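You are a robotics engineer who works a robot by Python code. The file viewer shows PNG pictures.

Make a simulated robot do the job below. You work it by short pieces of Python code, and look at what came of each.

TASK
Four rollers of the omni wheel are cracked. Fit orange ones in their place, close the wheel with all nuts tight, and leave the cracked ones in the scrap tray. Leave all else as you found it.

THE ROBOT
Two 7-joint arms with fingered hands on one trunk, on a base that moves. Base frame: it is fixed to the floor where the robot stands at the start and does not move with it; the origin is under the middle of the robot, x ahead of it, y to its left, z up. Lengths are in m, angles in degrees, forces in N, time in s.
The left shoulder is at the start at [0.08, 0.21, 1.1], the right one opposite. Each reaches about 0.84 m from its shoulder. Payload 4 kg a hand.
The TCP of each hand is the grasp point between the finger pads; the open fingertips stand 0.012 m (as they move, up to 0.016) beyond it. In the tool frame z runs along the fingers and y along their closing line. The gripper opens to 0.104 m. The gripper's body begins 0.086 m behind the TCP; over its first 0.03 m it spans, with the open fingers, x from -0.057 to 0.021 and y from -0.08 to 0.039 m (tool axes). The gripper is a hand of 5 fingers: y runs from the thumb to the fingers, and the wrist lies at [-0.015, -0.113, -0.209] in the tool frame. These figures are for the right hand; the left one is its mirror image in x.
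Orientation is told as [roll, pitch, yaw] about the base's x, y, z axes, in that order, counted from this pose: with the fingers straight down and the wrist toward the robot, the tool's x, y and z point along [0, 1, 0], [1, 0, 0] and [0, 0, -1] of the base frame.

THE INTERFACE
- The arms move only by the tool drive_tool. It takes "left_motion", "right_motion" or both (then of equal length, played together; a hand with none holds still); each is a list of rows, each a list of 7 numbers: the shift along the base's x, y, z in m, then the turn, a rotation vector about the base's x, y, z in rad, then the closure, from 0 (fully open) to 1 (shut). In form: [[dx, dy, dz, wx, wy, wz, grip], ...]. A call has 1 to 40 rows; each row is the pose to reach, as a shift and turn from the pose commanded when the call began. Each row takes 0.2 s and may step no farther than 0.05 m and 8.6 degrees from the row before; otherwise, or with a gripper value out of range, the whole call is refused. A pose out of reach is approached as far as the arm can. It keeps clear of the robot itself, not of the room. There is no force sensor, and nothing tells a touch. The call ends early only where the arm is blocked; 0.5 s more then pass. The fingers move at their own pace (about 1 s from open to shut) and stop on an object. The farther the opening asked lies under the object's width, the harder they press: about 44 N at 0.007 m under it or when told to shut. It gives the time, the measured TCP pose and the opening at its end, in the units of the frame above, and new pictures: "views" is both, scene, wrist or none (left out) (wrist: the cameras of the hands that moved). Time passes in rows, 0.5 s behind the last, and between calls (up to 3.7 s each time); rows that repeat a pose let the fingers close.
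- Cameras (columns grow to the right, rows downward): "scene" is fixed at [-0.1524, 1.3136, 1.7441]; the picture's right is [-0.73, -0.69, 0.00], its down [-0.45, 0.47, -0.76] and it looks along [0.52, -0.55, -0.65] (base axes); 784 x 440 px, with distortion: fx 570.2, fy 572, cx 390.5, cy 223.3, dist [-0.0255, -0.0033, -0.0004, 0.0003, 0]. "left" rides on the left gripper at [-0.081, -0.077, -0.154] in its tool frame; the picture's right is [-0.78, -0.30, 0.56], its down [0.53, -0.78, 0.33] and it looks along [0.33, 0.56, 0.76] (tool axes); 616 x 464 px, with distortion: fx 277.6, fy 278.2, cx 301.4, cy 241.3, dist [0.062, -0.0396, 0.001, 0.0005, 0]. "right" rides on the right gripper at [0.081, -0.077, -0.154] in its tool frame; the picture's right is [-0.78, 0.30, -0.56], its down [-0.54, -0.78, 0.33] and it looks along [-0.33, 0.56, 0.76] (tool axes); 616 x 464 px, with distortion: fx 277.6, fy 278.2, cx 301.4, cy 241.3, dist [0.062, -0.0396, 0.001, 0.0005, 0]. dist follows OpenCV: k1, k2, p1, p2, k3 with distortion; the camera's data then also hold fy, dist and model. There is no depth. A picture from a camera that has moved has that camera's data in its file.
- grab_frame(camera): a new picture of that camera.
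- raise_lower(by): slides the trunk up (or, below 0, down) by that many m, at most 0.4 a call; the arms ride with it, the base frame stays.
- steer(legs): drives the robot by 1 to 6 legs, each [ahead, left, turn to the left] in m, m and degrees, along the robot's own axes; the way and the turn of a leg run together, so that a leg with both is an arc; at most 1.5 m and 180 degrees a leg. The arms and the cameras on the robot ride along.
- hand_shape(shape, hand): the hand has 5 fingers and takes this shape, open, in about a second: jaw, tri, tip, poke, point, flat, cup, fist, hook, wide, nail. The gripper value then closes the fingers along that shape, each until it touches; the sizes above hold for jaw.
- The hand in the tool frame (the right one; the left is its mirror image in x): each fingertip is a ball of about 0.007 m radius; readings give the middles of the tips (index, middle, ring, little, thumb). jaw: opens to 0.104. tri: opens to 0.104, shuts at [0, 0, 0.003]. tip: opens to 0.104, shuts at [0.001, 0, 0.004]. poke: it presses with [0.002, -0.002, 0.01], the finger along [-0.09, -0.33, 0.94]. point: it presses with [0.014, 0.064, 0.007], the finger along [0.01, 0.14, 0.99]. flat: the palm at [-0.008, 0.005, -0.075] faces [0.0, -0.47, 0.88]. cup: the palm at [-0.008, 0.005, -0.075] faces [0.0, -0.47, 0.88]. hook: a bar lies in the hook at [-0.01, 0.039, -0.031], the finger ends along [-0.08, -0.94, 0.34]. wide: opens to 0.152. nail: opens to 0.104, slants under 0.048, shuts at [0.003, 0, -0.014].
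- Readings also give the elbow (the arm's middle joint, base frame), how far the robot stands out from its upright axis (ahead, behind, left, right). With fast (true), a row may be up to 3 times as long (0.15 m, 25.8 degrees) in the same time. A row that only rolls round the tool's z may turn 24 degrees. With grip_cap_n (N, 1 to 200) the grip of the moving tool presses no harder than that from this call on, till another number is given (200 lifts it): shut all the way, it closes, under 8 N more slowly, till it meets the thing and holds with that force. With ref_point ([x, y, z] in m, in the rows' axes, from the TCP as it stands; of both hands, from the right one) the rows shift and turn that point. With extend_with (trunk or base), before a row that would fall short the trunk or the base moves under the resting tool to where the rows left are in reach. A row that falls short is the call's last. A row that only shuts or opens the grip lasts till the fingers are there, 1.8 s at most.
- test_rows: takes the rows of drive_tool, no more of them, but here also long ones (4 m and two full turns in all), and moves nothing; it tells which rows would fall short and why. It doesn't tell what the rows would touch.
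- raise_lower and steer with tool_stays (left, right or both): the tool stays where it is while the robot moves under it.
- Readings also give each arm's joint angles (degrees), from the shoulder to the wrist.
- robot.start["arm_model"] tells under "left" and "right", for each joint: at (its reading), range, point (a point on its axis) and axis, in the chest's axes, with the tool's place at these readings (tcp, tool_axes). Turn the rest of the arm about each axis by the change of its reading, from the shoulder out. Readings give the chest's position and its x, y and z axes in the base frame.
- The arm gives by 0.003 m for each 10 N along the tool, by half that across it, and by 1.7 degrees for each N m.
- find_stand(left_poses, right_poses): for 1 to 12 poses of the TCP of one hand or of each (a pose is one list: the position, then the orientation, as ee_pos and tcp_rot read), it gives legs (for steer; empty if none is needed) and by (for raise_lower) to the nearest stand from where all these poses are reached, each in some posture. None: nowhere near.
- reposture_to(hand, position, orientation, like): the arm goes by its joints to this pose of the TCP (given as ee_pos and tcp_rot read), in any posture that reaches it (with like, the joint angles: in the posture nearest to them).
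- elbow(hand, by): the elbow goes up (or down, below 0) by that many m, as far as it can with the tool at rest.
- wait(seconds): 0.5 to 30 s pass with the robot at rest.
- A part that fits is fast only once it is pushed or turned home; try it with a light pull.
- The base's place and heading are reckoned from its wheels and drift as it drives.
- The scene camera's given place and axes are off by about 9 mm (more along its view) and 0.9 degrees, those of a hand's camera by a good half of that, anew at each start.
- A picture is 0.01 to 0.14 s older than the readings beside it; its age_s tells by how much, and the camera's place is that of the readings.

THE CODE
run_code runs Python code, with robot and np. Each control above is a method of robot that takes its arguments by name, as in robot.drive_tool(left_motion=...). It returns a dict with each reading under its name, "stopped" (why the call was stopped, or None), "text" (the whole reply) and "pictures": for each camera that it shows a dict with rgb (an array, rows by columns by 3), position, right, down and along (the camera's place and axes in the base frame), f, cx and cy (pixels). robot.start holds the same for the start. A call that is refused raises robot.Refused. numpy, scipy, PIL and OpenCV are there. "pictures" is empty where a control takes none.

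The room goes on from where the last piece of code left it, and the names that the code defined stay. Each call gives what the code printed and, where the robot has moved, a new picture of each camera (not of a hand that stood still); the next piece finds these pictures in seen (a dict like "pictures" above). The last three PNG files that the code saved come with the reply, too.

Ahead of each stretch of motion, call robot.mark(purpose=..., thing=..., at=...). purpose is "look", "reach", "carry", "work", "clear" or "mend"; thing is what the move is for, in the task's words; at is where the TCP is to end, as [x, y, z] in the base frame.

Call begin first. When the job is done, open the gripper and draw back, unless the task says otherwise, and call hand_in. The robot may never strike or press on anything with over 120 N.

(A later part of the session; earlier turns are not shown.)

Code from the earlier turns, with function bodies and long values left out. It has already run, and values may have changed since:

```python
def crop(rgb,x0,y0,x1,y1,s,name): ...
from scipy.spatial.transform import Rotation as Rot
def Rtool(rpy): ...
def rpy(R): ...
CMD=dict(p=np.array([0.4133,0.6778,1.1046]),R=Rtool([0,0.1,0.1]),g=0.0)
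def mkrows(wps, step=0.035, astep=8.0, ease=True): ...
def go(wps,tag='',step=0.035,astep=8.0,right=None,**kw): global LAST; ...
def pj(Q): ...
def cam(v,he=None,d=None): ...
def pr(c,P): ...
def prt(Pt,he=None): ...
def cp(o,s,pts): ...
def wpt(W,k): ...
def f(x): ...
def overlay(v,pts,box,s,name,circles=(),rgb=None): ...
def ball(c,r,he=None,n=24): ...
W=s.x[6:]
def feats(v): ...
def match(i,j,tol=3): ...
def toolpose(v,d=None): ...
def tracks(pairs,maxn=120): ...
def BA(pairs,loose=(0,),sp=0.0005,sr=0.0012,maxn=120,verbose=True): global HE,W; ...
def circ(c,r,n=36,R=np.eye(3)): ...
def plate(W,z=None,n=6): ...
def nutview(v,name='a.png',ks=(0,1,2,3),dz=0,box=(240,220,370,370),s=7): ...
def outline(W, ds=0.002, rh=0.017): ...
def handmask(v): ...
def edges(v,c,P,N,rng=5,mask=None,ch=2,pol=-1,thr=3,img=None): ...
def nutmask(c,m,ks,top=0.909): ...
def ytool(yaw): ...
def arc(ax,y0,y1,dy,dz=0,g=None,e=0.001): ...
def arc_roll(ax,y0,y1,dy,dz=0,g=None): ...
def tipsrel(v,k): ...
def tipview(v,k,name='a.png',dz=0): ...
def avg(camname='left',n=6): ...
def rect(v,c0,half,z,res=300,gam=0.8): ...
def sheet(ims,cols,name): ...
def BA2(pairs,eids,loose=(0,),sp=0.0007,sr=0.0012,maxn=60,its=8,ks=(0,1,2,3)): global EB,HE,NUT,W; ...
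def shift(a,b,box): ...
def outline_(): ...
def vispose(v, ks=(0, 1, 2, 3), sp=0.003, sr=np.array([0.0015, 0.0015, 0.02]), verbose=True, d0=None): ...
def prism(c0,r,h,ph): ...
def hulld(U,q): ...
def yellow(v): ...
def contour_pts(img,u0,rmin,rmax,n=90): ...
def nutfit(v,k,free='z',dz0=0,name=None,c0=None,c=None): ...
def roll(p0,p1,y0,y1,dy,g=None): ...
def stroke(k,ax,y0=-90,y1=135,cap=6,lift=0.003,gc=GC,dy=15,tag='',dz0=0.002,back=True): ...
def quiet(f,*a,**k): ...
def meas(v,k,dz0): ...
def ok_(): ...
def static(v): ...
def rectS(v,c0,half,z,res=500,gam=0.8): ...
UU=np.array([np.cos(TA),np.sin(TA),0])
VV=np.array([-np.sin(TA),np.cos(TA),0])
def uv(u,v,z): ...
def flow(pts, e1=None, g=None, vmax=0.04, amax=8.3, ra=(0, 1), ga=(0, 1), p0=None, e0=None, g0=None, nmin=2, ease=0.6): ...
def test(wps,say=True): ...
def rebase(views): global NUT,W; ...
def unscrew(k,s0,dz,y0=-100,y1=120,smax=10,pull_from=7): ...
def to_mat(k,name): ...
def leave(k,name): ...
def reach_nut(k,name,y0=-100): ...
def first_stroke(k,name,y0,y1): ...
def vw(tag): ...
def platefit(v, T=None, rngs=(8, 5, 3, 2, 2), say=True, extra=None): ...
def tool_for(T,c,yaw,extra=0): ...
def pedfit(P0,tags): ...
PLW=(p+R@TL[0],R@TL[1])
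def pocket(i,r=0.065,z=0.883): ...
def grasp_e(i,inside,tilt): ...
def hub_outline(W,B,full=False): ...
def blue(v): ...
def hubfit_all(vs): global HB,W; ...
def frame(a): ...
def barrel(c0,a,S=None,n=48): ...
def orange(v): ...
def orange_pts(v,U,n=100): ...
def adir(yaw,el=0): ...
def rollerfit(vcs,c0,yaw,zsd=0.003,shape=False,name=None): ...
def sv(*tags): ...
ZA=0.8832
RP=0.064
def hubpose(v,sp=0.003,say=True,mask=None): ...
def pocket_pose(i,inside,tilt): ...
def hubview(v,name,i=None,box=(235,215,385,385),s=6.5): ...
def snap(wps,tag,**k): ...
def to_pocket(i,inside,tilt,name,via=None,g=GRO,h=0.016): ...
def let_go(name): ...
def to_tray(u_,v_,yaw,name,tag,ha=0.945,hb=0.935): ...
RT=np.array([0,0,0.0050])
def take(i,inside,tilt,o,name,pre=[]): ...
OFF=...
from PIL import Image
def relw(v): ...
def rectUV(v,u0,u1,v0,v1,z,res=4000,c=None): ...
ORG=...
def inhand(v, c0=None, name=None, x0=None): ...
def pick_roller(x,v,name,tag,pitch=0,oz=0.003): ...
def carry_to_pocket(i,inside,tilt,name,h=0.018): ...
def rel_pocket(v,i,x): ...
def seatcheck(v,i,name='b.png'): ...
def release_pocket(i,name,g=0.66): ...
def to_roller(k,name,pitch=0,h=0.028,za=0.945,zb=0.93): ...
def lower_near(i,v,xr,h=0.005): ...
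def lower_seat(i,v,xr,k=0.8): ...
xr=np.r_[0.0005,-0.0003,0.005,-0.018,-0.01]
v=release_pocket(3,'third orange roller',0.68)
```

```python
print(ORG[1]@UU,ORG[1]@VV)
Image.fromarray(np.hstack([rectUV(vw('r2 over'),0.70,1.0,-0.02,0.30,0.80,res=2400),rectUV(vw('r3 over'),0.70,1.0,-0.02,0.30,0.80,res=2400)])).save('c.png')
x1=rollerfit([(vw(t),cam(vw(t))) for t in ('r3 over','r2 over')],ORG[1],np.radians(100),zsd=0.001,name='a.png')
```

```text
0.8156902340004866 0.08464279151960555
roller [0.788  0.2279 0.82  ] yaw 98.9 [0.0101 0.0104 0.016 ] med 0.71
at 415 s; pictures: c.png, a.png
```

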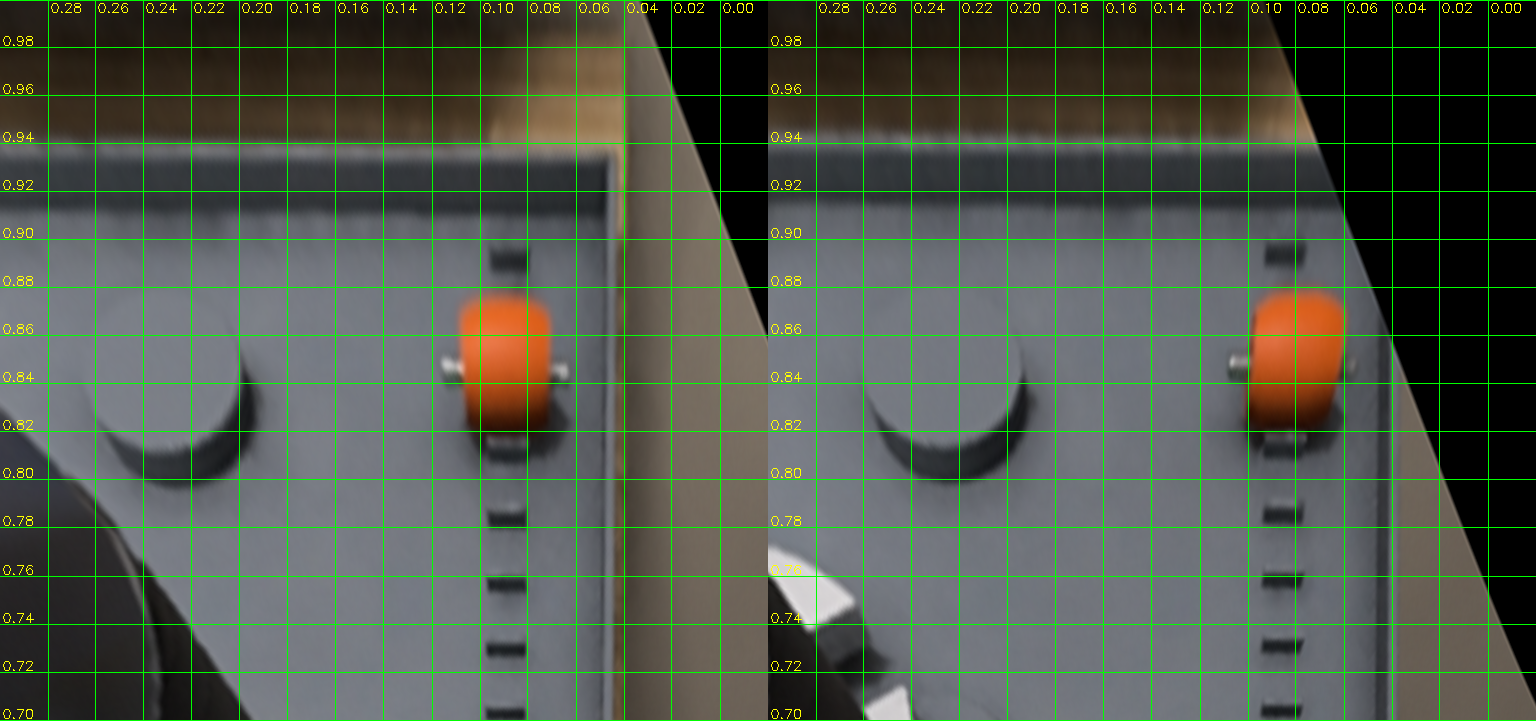

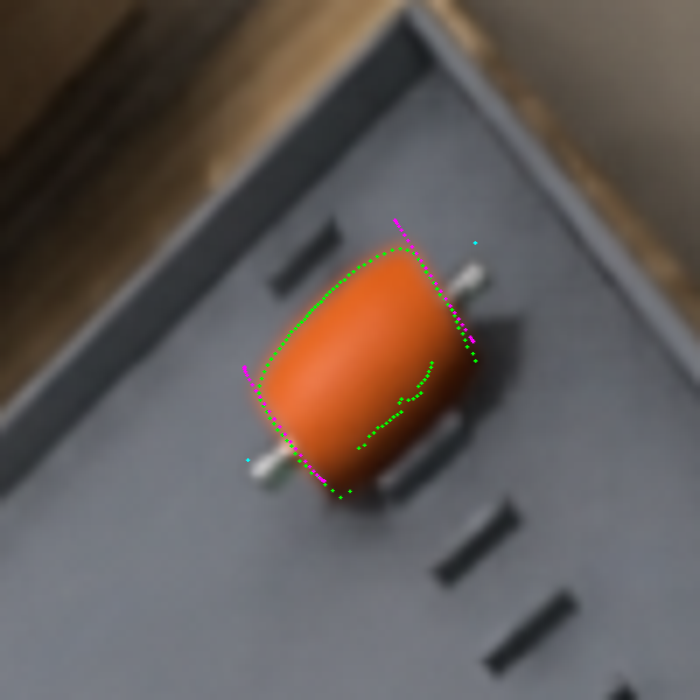

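```python
ORG[1]=np.array([0.7875,0.2265,0.818])
v,x=to_roller(1,'fourth orange roller',pitch=-8,za=0.95,zb=0.92)
```

```text
25 rows: every row is in reach
t 420.6 pos [0.7873, 0.2249, 0.8487] rot [-0.1, -7.8, 10.1] w 0.0379 q [-10.4, 66.0, -41.1, 38.6, 4.0, -64.9, 50.5] elb [0.4055, 0.3954, 0.9941] stop None
   rows 24 err mm [-0.9147 -1.7792  0.3487] deg [-0.13  0.18  0.09]
roller [0.7843 0.2262 0.818 ] yaw 98.7 [0.013  0.0104 0.016 ] med 0.27
[-0.0011 -0.0013  0.0012]
at 421 s; pictures: scene, left, a.png
```

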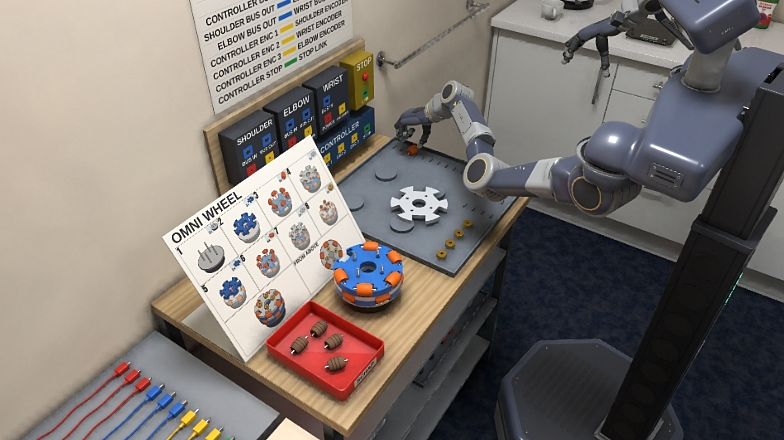

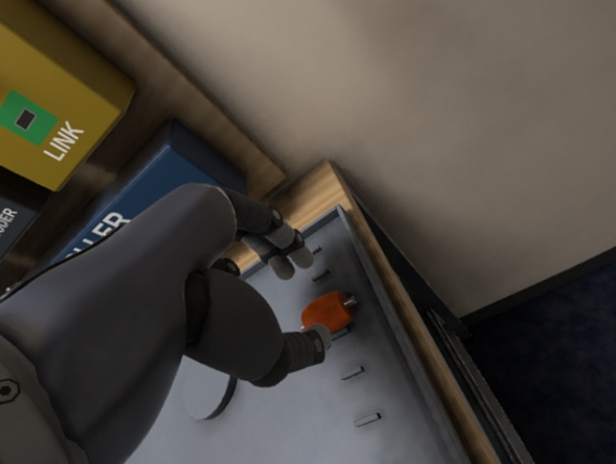

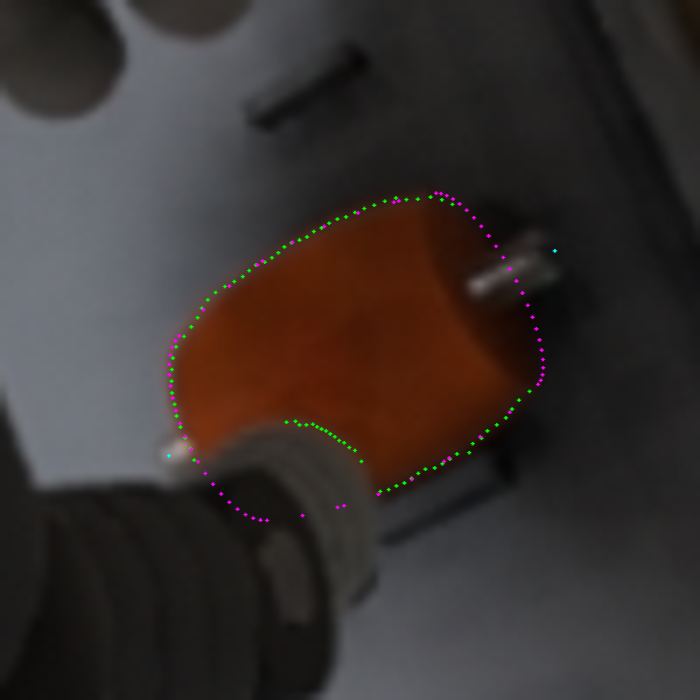

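```python
xf=rollerfit([(v,cam(v))],ORG[1],np.radians(100),zsd=0.01)
for t,k in (('r3 over',3),('r4 over',4),('r2 over',2)): rollerfit([(vw(t),cam(vw(t)))],ORG[k],np.radians(100),zsd=0.01)
x[3]=np.radians(99.4)
xr=pick_roller(x,v,'fourth orange roller','r1',pitch=-8,oz=0.002)
```

```text
roller [0.7843 0.2262 0.818 ] yaw 98.7 [0.013  0.0104 0.016 ] med 0.25
roller [0.5064 0.316  0.8188] yaw 99.0 [0.013  0.0104 0.016 ] med 0.17
roller [0.4545 0.308  0.8165] yaw 99.9 [0.013  0.0104 0.016 ] med 0.16
roller [0.5176 0.2503 0.8168] yaw 99.6 [0.013  0.0104 0.016 ] med 0.25
t 423.1 pos [0.7829, 0.2276, 0.8234] rot [-0.2, -8.0, 9.4] w 0.0226 q [-10.0, 63.2, -41.5, 38.5, 2.8, -62.2, 51.4] elb [0.3992, 0.398, 0.9837] stop None
   rows 4 err mm [-1.8339  0.1588  2.0463] deg [-0.2  -0.03 -0.03]
r1 closed in tool [0.3 1.3 6.6] skew [4.7 2.1] med 0.14 51
0.0226 [[-9.0, 16.9, 4.2], [9.1, 17.7, 3.0], [-0.7, -18.3, 1.9]]
t 424.2 pos [0.7836, 0.2267, 0.8479] rot [-0.2, -8.0, 9.4] w 0.022 q [-9.8, 65.0, -40.6, 40.5, 3.6, -65.4, 49.8] elb [0.4019, 0.4006, 0.9881] stop None
   rows 3 err mm [-1.1339 -0.7412  1.5463] deg [-0.2  -0.03 -0.03]
0.022 [[-9.0, 16.9, 4.2], [7.7, 17.9, 3.8], [0.6, -18.2, 3.0]]
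r1 lifted in tool [-0.   0.7  6.6] skew [4.8 1. ] med 0.23 78
at 424 s; pictures: scene, left, a.png, b.png
```

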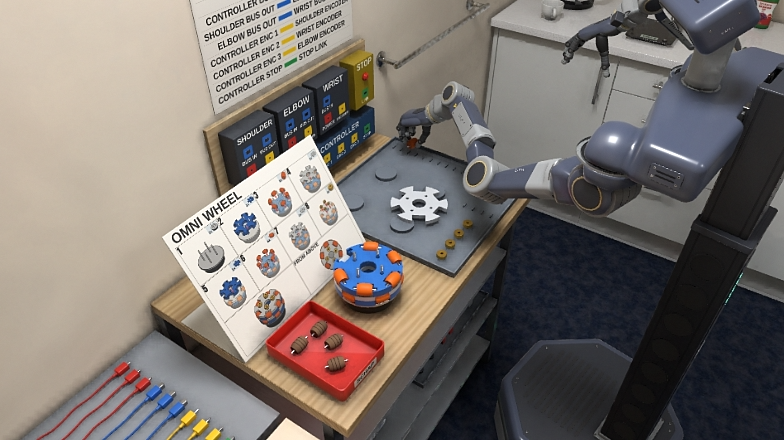

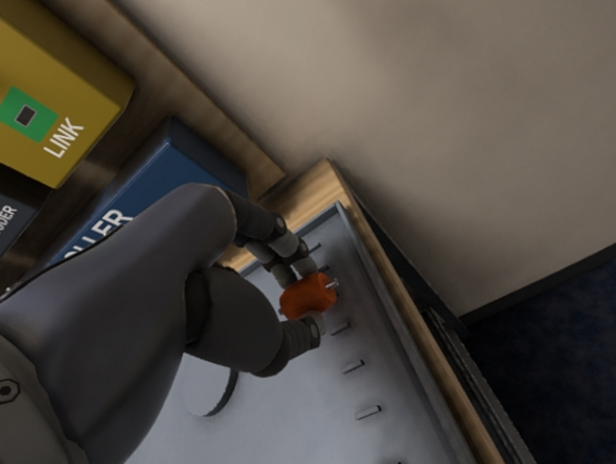

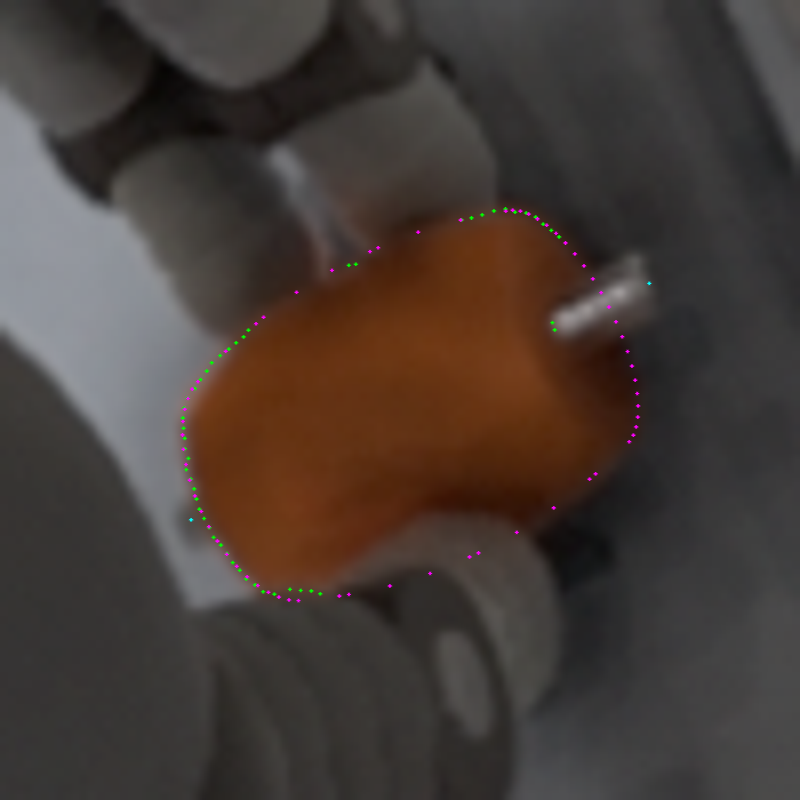

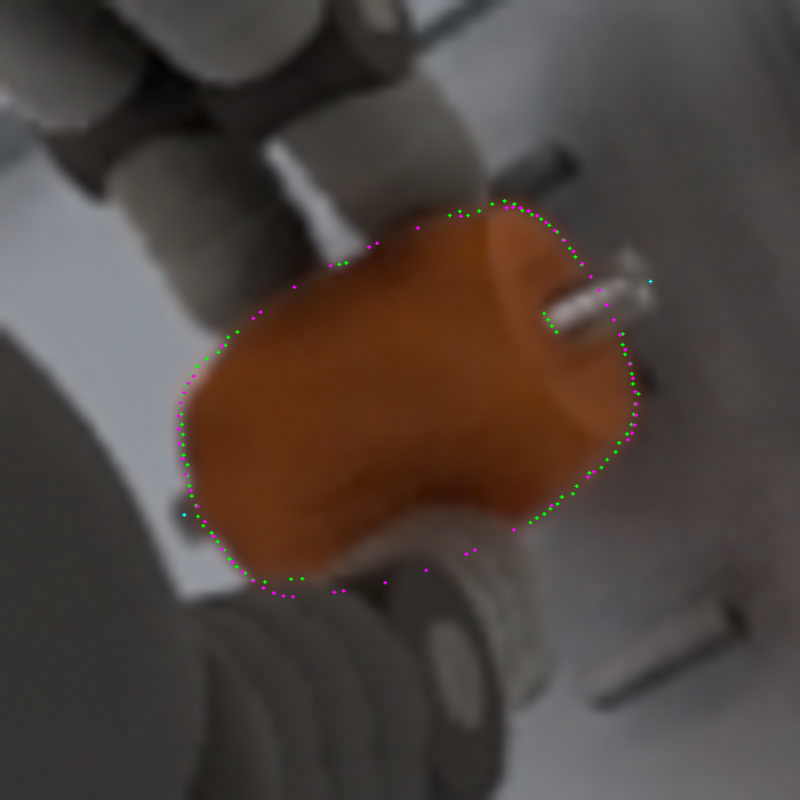

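```python
XR1=xr.copy(); xr=np.r_[0,0.0004,0.0062,np.radians(4.5),np.radians(0.5)]
def pose_for(i,inside,tilt,x):
    c,a=pocket(i,RP,ZA); R0=Rtool(grasp_e(i,inside,tilt)); ax=adir(x[3],x[4]); w=np.cross(ax,[1,0,0]); R=R0@Rot.from_rotvec(w/np.linalg.norm(w)*np.arcsin(np.linalg.norm(w))).as_matrix()
    return c-R@x[:3],R
tp,Rg=pose_for(0,'thumb',30,xr); e=rpy(Rg); print(tp,e,Rg@adir(xr[3],xr[4]))
robot.mark(purpose='carry',thing='fourth orange roller into its pocket',at=[float(x) for x in tp])
wps=flow([uv(0.775,0.14,0.895),uv(0.65,0.42,0.955),tp-OFF+[0,0,0.052],tp-OFF+[0,0,0.026]],e,ra=(0.1,0.9),vmax=0.036)
if test(wps+[(tp-OFF,None,None)]):
    v=snap(wps,'n0 over'); p,R=hubpose(v); hubview(v,'a.png'); x2=inhand(v,name='b.png'); print(v['w']); rel_pocket(v,0,xr); rel_pocket(v,0,x2); relw(v)
```

```text
[0.5517 0.7206 0.8888] [ 3.093  29.8785 14.459 ] [-0.161   0.9869 -0.    ]
28 rows: every row is in reach
t 430.6 pos [0.553, 0.7216, 0.9145] rot [3.2, 29.6, 14.5] w 0.0213 q [58.8, 76.3, -56.9, 56.8, 56.1, -101.0, 0.8] elb [0.2762, 0.6868, 1.0481] stop None
   rows 27 err mm [-0.1159  0.6677  2.3326] deg [ 0.16 -0.25 -0.01]
n0 over n 274 med 0.23 d [ 0.1 -0.3  0.2] [-0.02 -0.01  0.14] err [-0.   0.2  2.7] [ 0.19 -0.2   0.15]
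n0 over in tool [-0.2  0.4  6.3] skew [3.  2.5] med 0.21 95
0.0213
rel pocket radial 1.5 axial 0.3 up 26.1  skew -0.1 lean 0.2
rel pocket radial 1.5 axial 0.1 up 25.9  skew -2.5 lean -0.8
tips r [81.7 81.7 50.9] z [0.9024 0.9021 0.9213] ang [ 4.1 16.8  8.6]
at 431 s; pictures: scene, left, a.png, b.png
```

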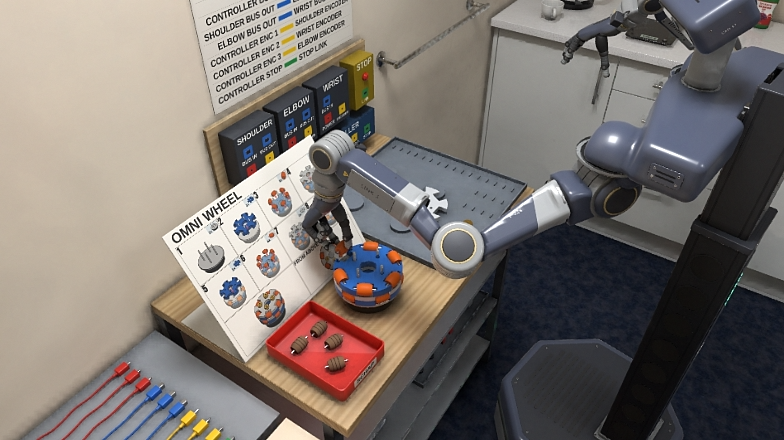

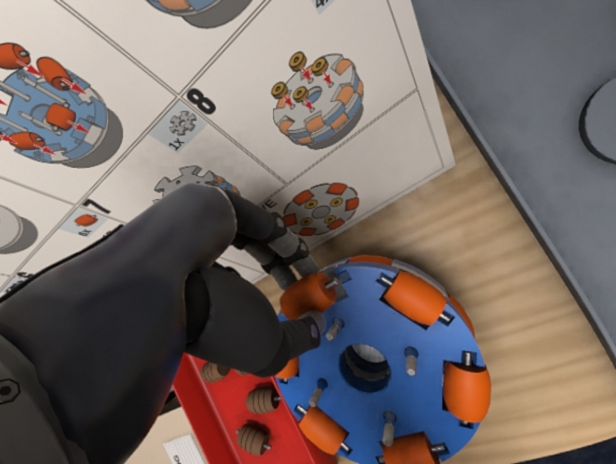

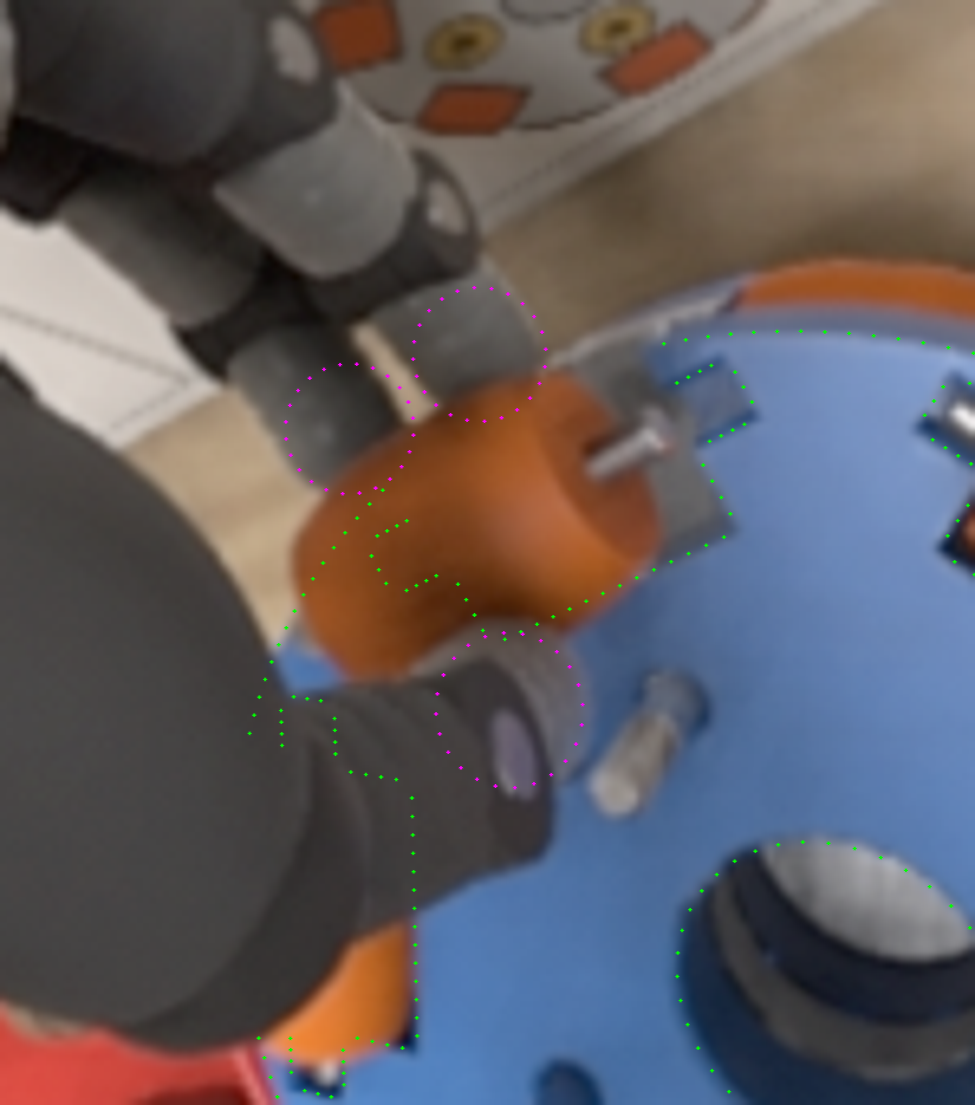

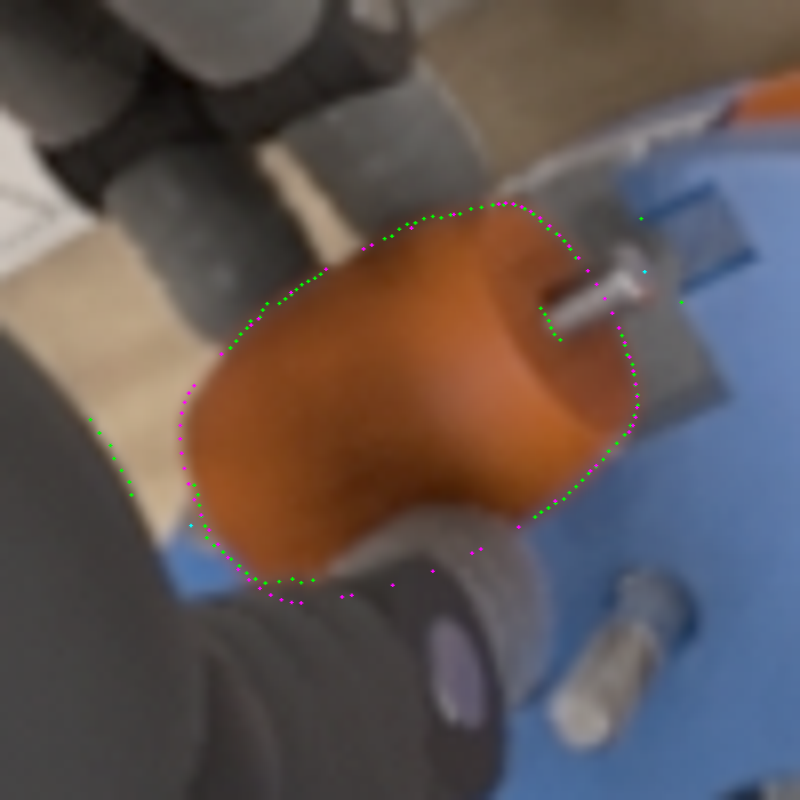

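```python
xr=np.r_[-0.0001,0.0003,0.0061,np.radians(2.6),np.radians(1.3)]
tp,Rg=pose_for(0,'thumb',30,xr); o=toolpose(v)[0]-CMD['p']; o=0.7*o+0.3*np.array([-0.0012,-0.0008,0.0027]); er=adir(W[3])
q=tp-o+er*0.0004
v=snap([(q+[0,0,0.015],Rg,None,0.012),(q+[0,0,0.005],None,None,0.004)],'n0 near'); hubpose(v); hubview(v,'a.png'); rel_pocket(v,0,xr); relw(v)
```

```text
t 431.8 pos [0.5512, 0.7214, 0.894] rot [2.9, 30.1, 12.9] w 0.0213 q [58.9, 74.1, -57.7, 56.7, 55.3, -99.2, -1.0] elb [0.2717, 0.6856, 1.0393] stop None
   rows 4 err mm [-1.3159  0.5955  3.0645] deg [0.05 0.18 0.58]
n0 near n 237 med 0.24 d [ 0.9 -0.3  0.1] [ 0.01 -0.    0.15] err [-0.7 -0.1  3. ] [0.05 0.19 0.68]
rel pocket radial 0.1 axial -0.0 up 5.3  skew -0.7 lean 0.1
tips r [80.1 80.5 49.7] z [0.8815 0.8811 0.9005] ang [ 3.5 16.4  8.8]
at 432 s; pictures: scene, left, a.png
```

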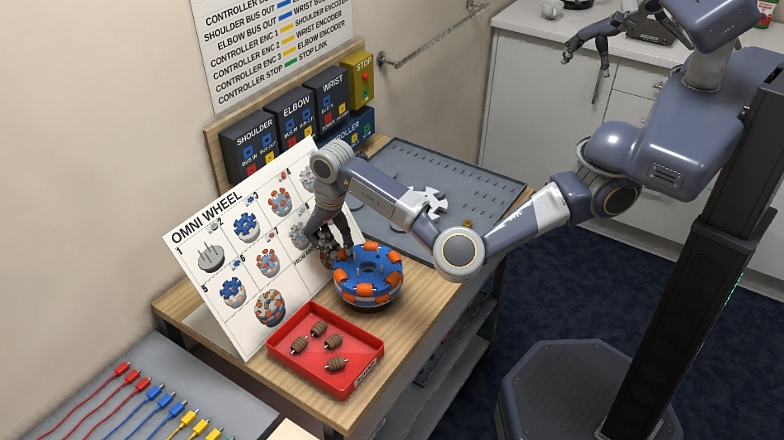

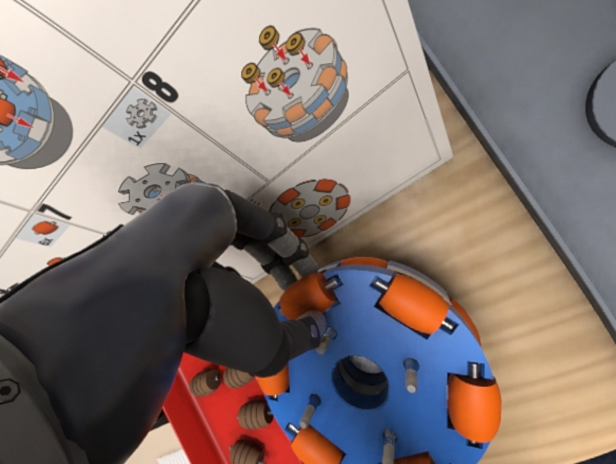

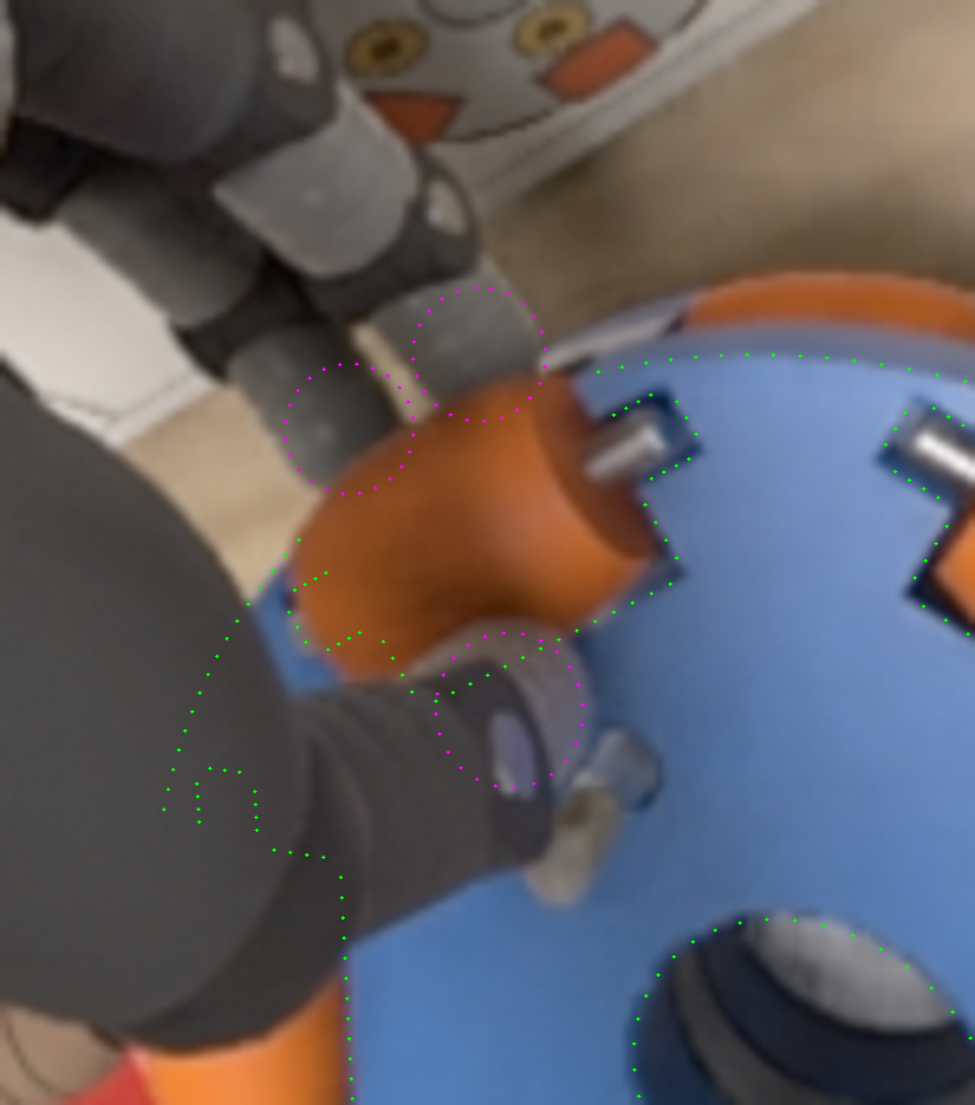

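```python
v=lower_seat(0,v,xr,k=1.0); relw(v)
```

```text
rel pocket radial 0.1 axial -0.0 up 5.3  skew -0.7 lean 0.1
t 432.6 pos [0.5515, 0.7209, 0.888] rot [2.9, 30.1, 12.9] w 0.0213 q [59.0, 73.5, -57.8, 56.7, 54.9, -98.6, -1.1] elb [0.2704, 0.6836, 1.0395] stop None
   rows 3 err mm [-1.1107  0.0568  2.3957] deg [0.05 0.18 0.58]
n0 seated n 226 med 0.24 d [ 0.3 -0.2  0.4] [-0.    0.01  0.08] err [-0.5 -0.5  2.8] [0.08 0.16 0.6 ]
rel pocket radial 0.3 axial -0.4 up -0.2  skew -0.6 lean 0.1
0.0213
tips r [80.4 80.6 49.8] z [0.8759 0.8756 0.895 ] ang [ 3.3 16.1  8.4]
at 433 s; pictures: scene, left, a.png
```

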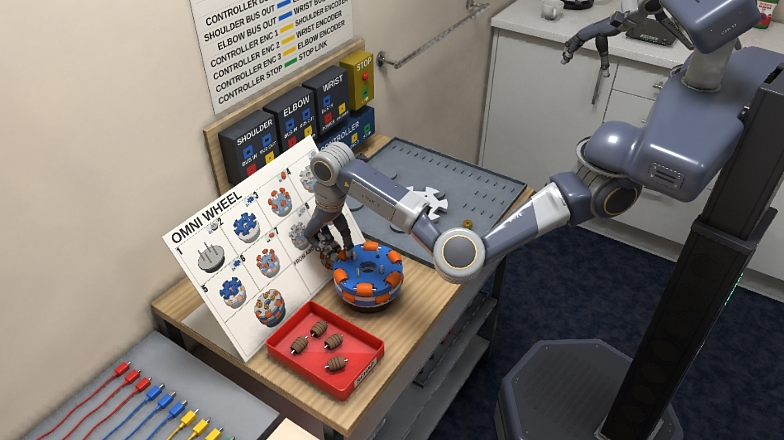

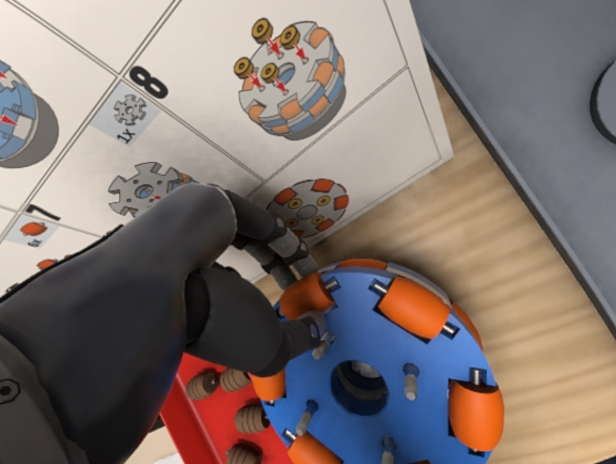

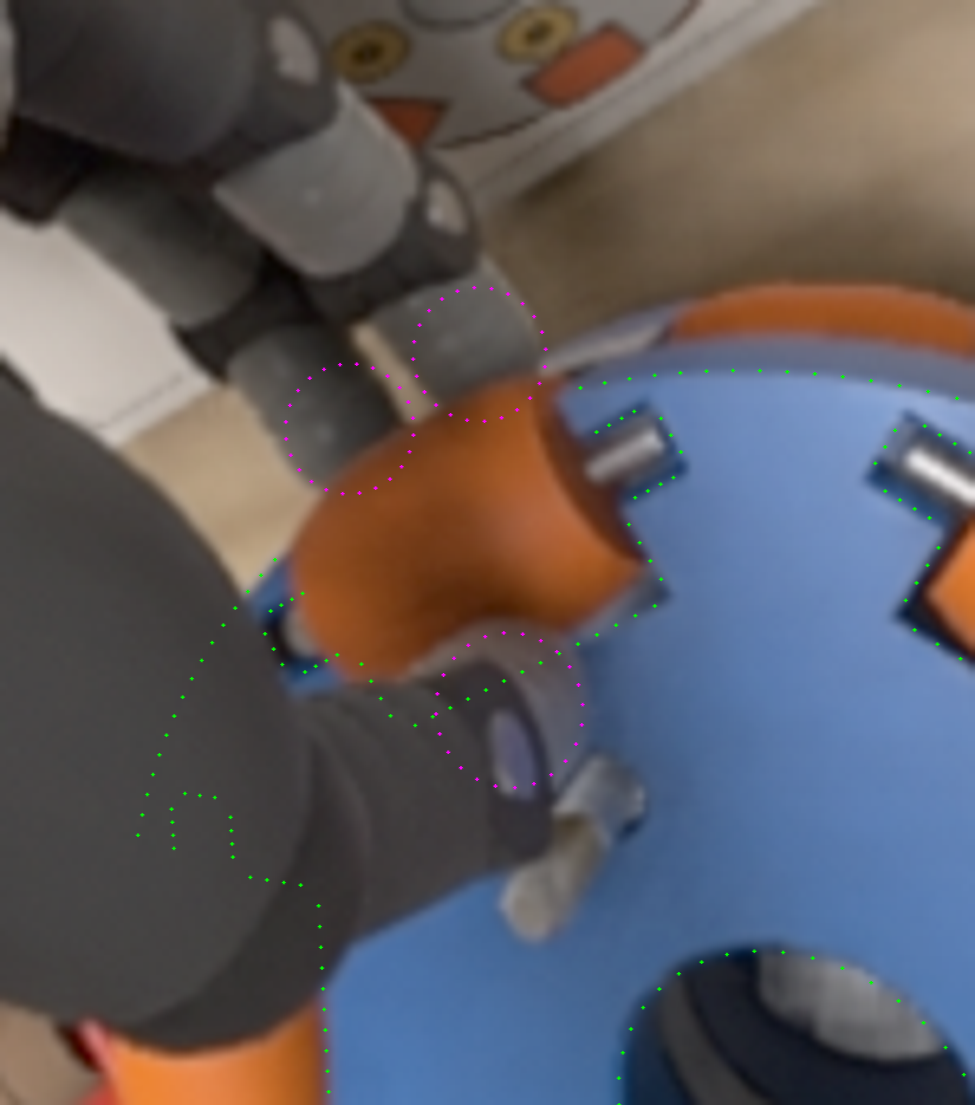

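```python
q=CMD['p'].copy()
robot.mark(purpose='clear',thing='fourth orange roller',at=[float(x) for x in q+er*0.005+[0,0,0.04]])
v=snap([(q+er*0.0012,None,0.755),(q+er*0.003,None,0.715),(q+er*0.005+[0,0,0.001],None,0.675),(q+er*0.0055+[0,0,0.012],None,None),(q+er*0.004+[0,0,0.04],None,None,0.014)],'n0 left'); hubpose(v)
for i in range(6): seatcheck(v,i,'s%d.png'%i)
ims=[np.array(Image.open('s%d.png'%i).resize((500,500))) for i in range(6)]
Image.fromarray(np.vstack([np.hstack(ims[:3]),np.hstack(ims[3:])])).save('a.png')
S=avg('scene',6); crop(S,320,230,420,320,9,'b.png'); Image.fromarray(rect(v,W[:2],0.09,0.885,res=900)).save('c.png')
```

```text
t 434.4 pos [0.5547, 0.7215, 0.929] rot [2.9, 30.1, 12.9] w 0.0346 q [57.5, 78.0, -55.3, 54.9, 56.1, -102.5, -1.4] elb [0.282, 0.6833, 1.0608] stop None
   rows 7 err mm [-1.8584  0.0126  3.3957] deg [0.05 0.18 0.58]
n0 left n 323 med 0.21 d [ 0.5 -0.4  0.1] [-0.    0.    0.06] err [-0.9 -0.   3. ] [0.1  0.17 0.61]
at 434 s; pictures: scene, left, a.png, b.png, c.png
```

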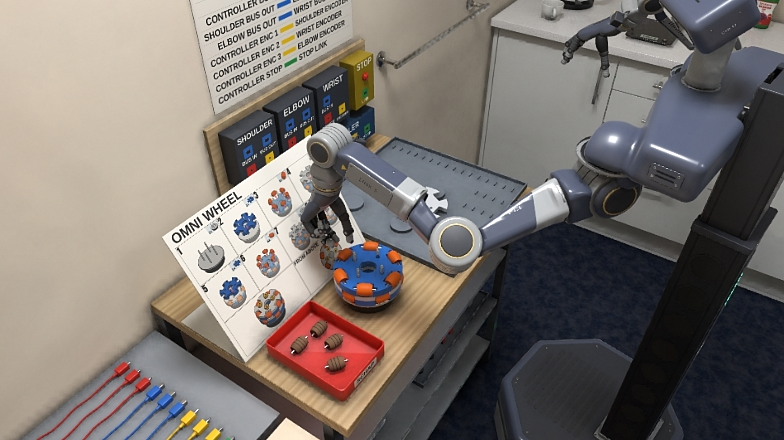

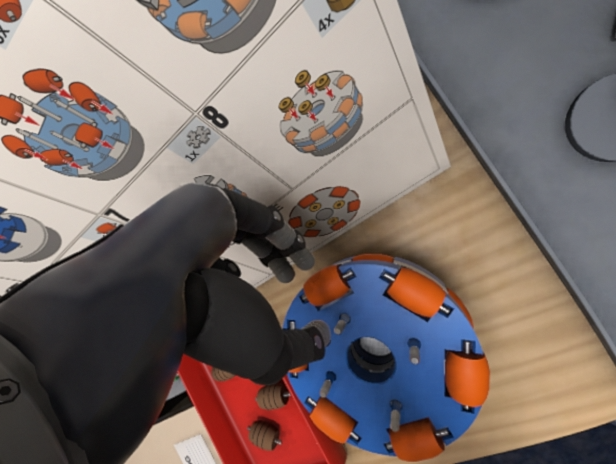

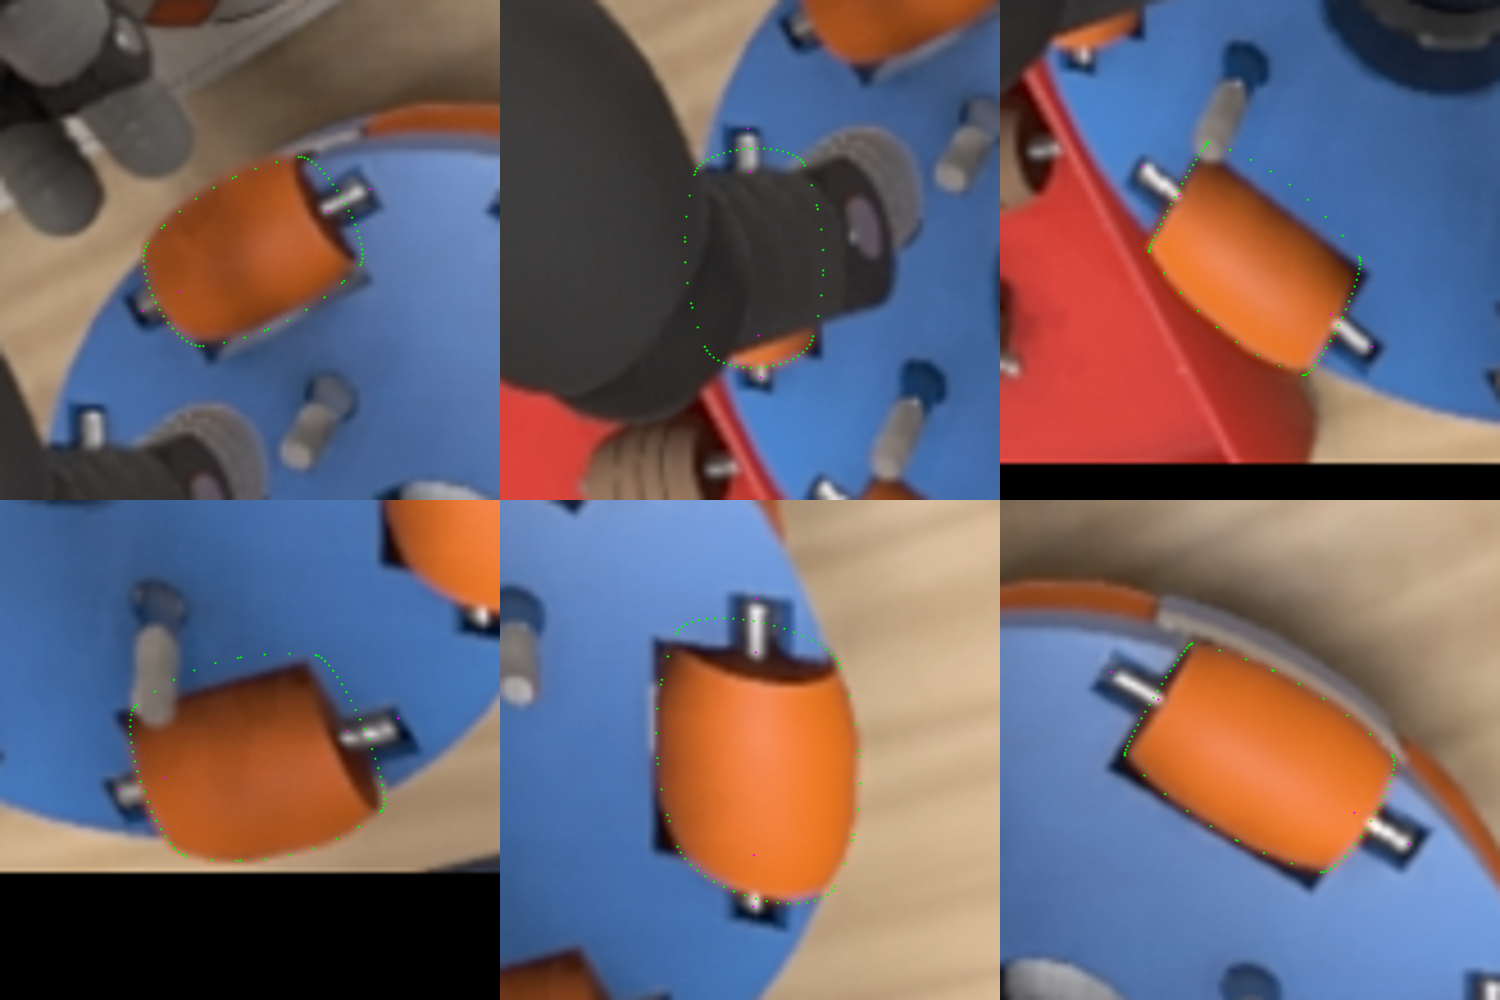

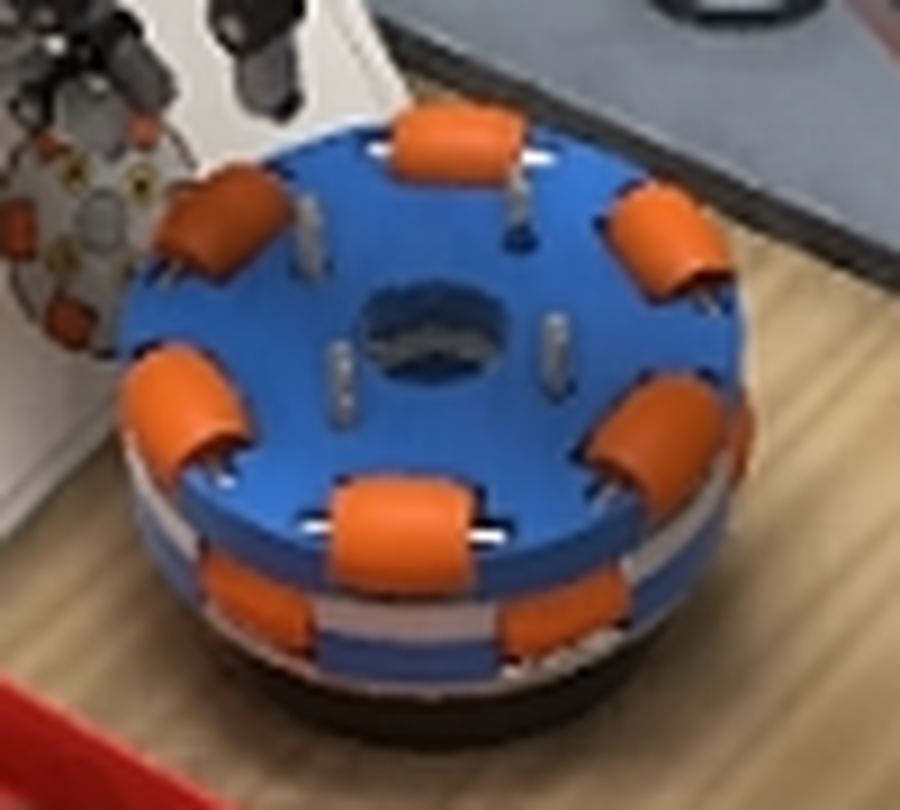

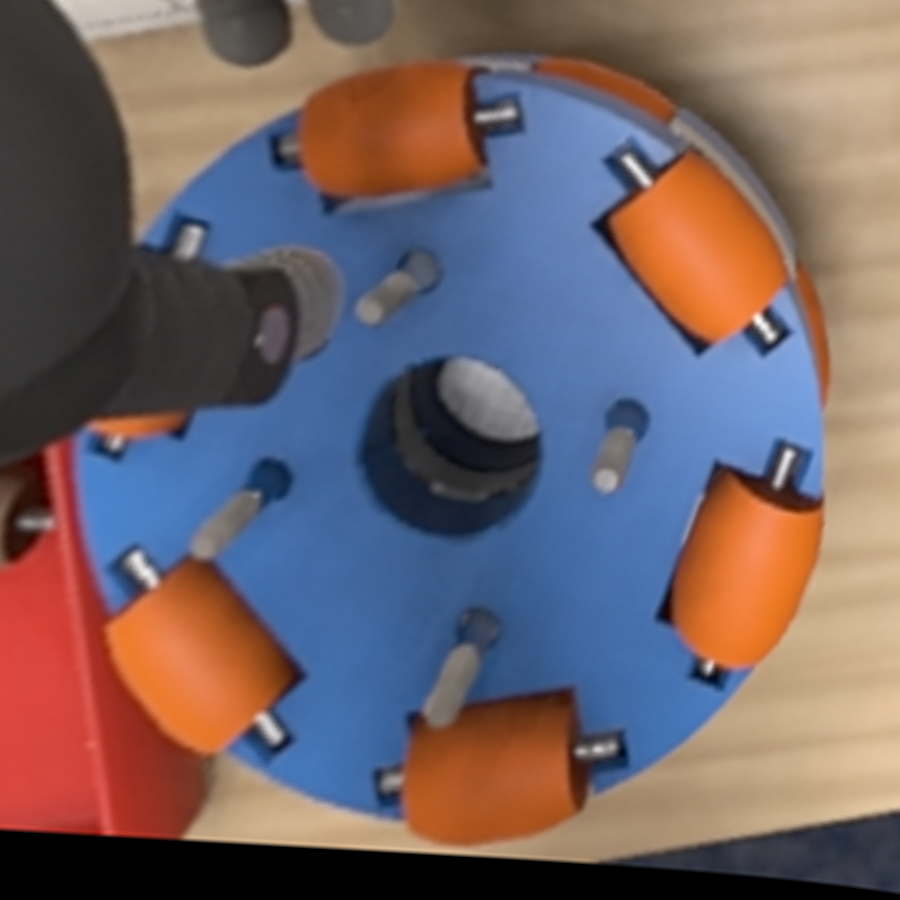

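```python
for t in ['plate over','plate grip','plate grip2','plate up7b','plate up19','plate over peds','plate down','plate left']:
    u=vw(t);p,R=toolpose(u);print(t,p.round(4),rpy(R).round(1),u['w'],(u['tips'][[0,1,4]]*1000).round(1).tolist(), None if 'pl' not in u else (u['pl'][0]*1000).round(1))
Image.fromarray(np.vstack([np.hstack([np.asarray(vw(t)['rgb'],np.uint8) for t in ('plate grip2','plate up19')]),np.hstack([np.asarray(vw(t)['rgb'],np.uint8) for t in ('plate down','plate left')])])).save('a.png')
Image.fromarray(rect(vw('n5 left'),PLW[0],0.12,0.815,res=800)).save('b.png')
```

```text
plate over [0.5282 0.6941 0.9219] [ -0.3  -0.  -19.9] 0.0671 [[-9.0, 41.7, 3.6], [8.8, 40.8, 4.1], [-0.4, -41.7, 2.5]] None
plate grip [0.5294 0.6934 0.8957] [ -0.2  -0.  -19.8] 0.0519 [[-9.6, 32.7, 4.3], [9.0, 32.1, 4.1], [0.0, -34.7, 3.0]] [  0.4 -46.8  -0.2]
plate grip2 [0.529  0.6929 0.8943] [  0.   -0.6 -20.7] 0.0445 [[-8.2, 33.1, 4.7], [9.0, 31.8, 3.7], [1.0, -31.7, 3.3]] [  0.7 -45.8  -2.6]
plate up7b [0.5299 0.6935 0.9006] [  0.   -0.8 -20.7] 0.0461 [[-9.5, 30.6, 4.7], [8.9, 30.9, 4.1], [1.5, -33.2, 3.5]] [  0.2 -47.3  -1.4]
plate up19 [0.5304 0.6934 0.9122] [ -0.7   0.3 -20.9] 0.0439 [[-9.8, 29.9, 3.6], [9.0, 30.1, 3.7], [1.1, -33.1, 3.7]] [ -0.3 -47.6  -1. ]
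plate over peds [0.6442 0.3953 0.8384] [ -2.6   0.8 -20.9] 0.0469 [[-9.5, 31.1, 3.8], [7.4, 31.3, 3.2], [-0.6, -33.3, 2.3]] [ -1.5 -47.   -0.1]
plate down [0.6426 0.3948 0.8256] [ -0.4   1.2 -21.8] 0.0461 [[-9.5, 31.1, 3.8], [7.4, 31.3, 3.2], [-0.6, -33.3, 2.3]] [ -1.5 -47.2  -0. ]
plate left [0.6434 0.396  0.8603] [ -0.5   1.3 -21.8] 0.0691 [[-9.7, 41.3, 4.1], [8.0, 41.0, 3.8], [0.2, -42.2, 2.4]] [ -1.3 -46.4  35.3]
at 434 s; pictures: a.png, b.png
```

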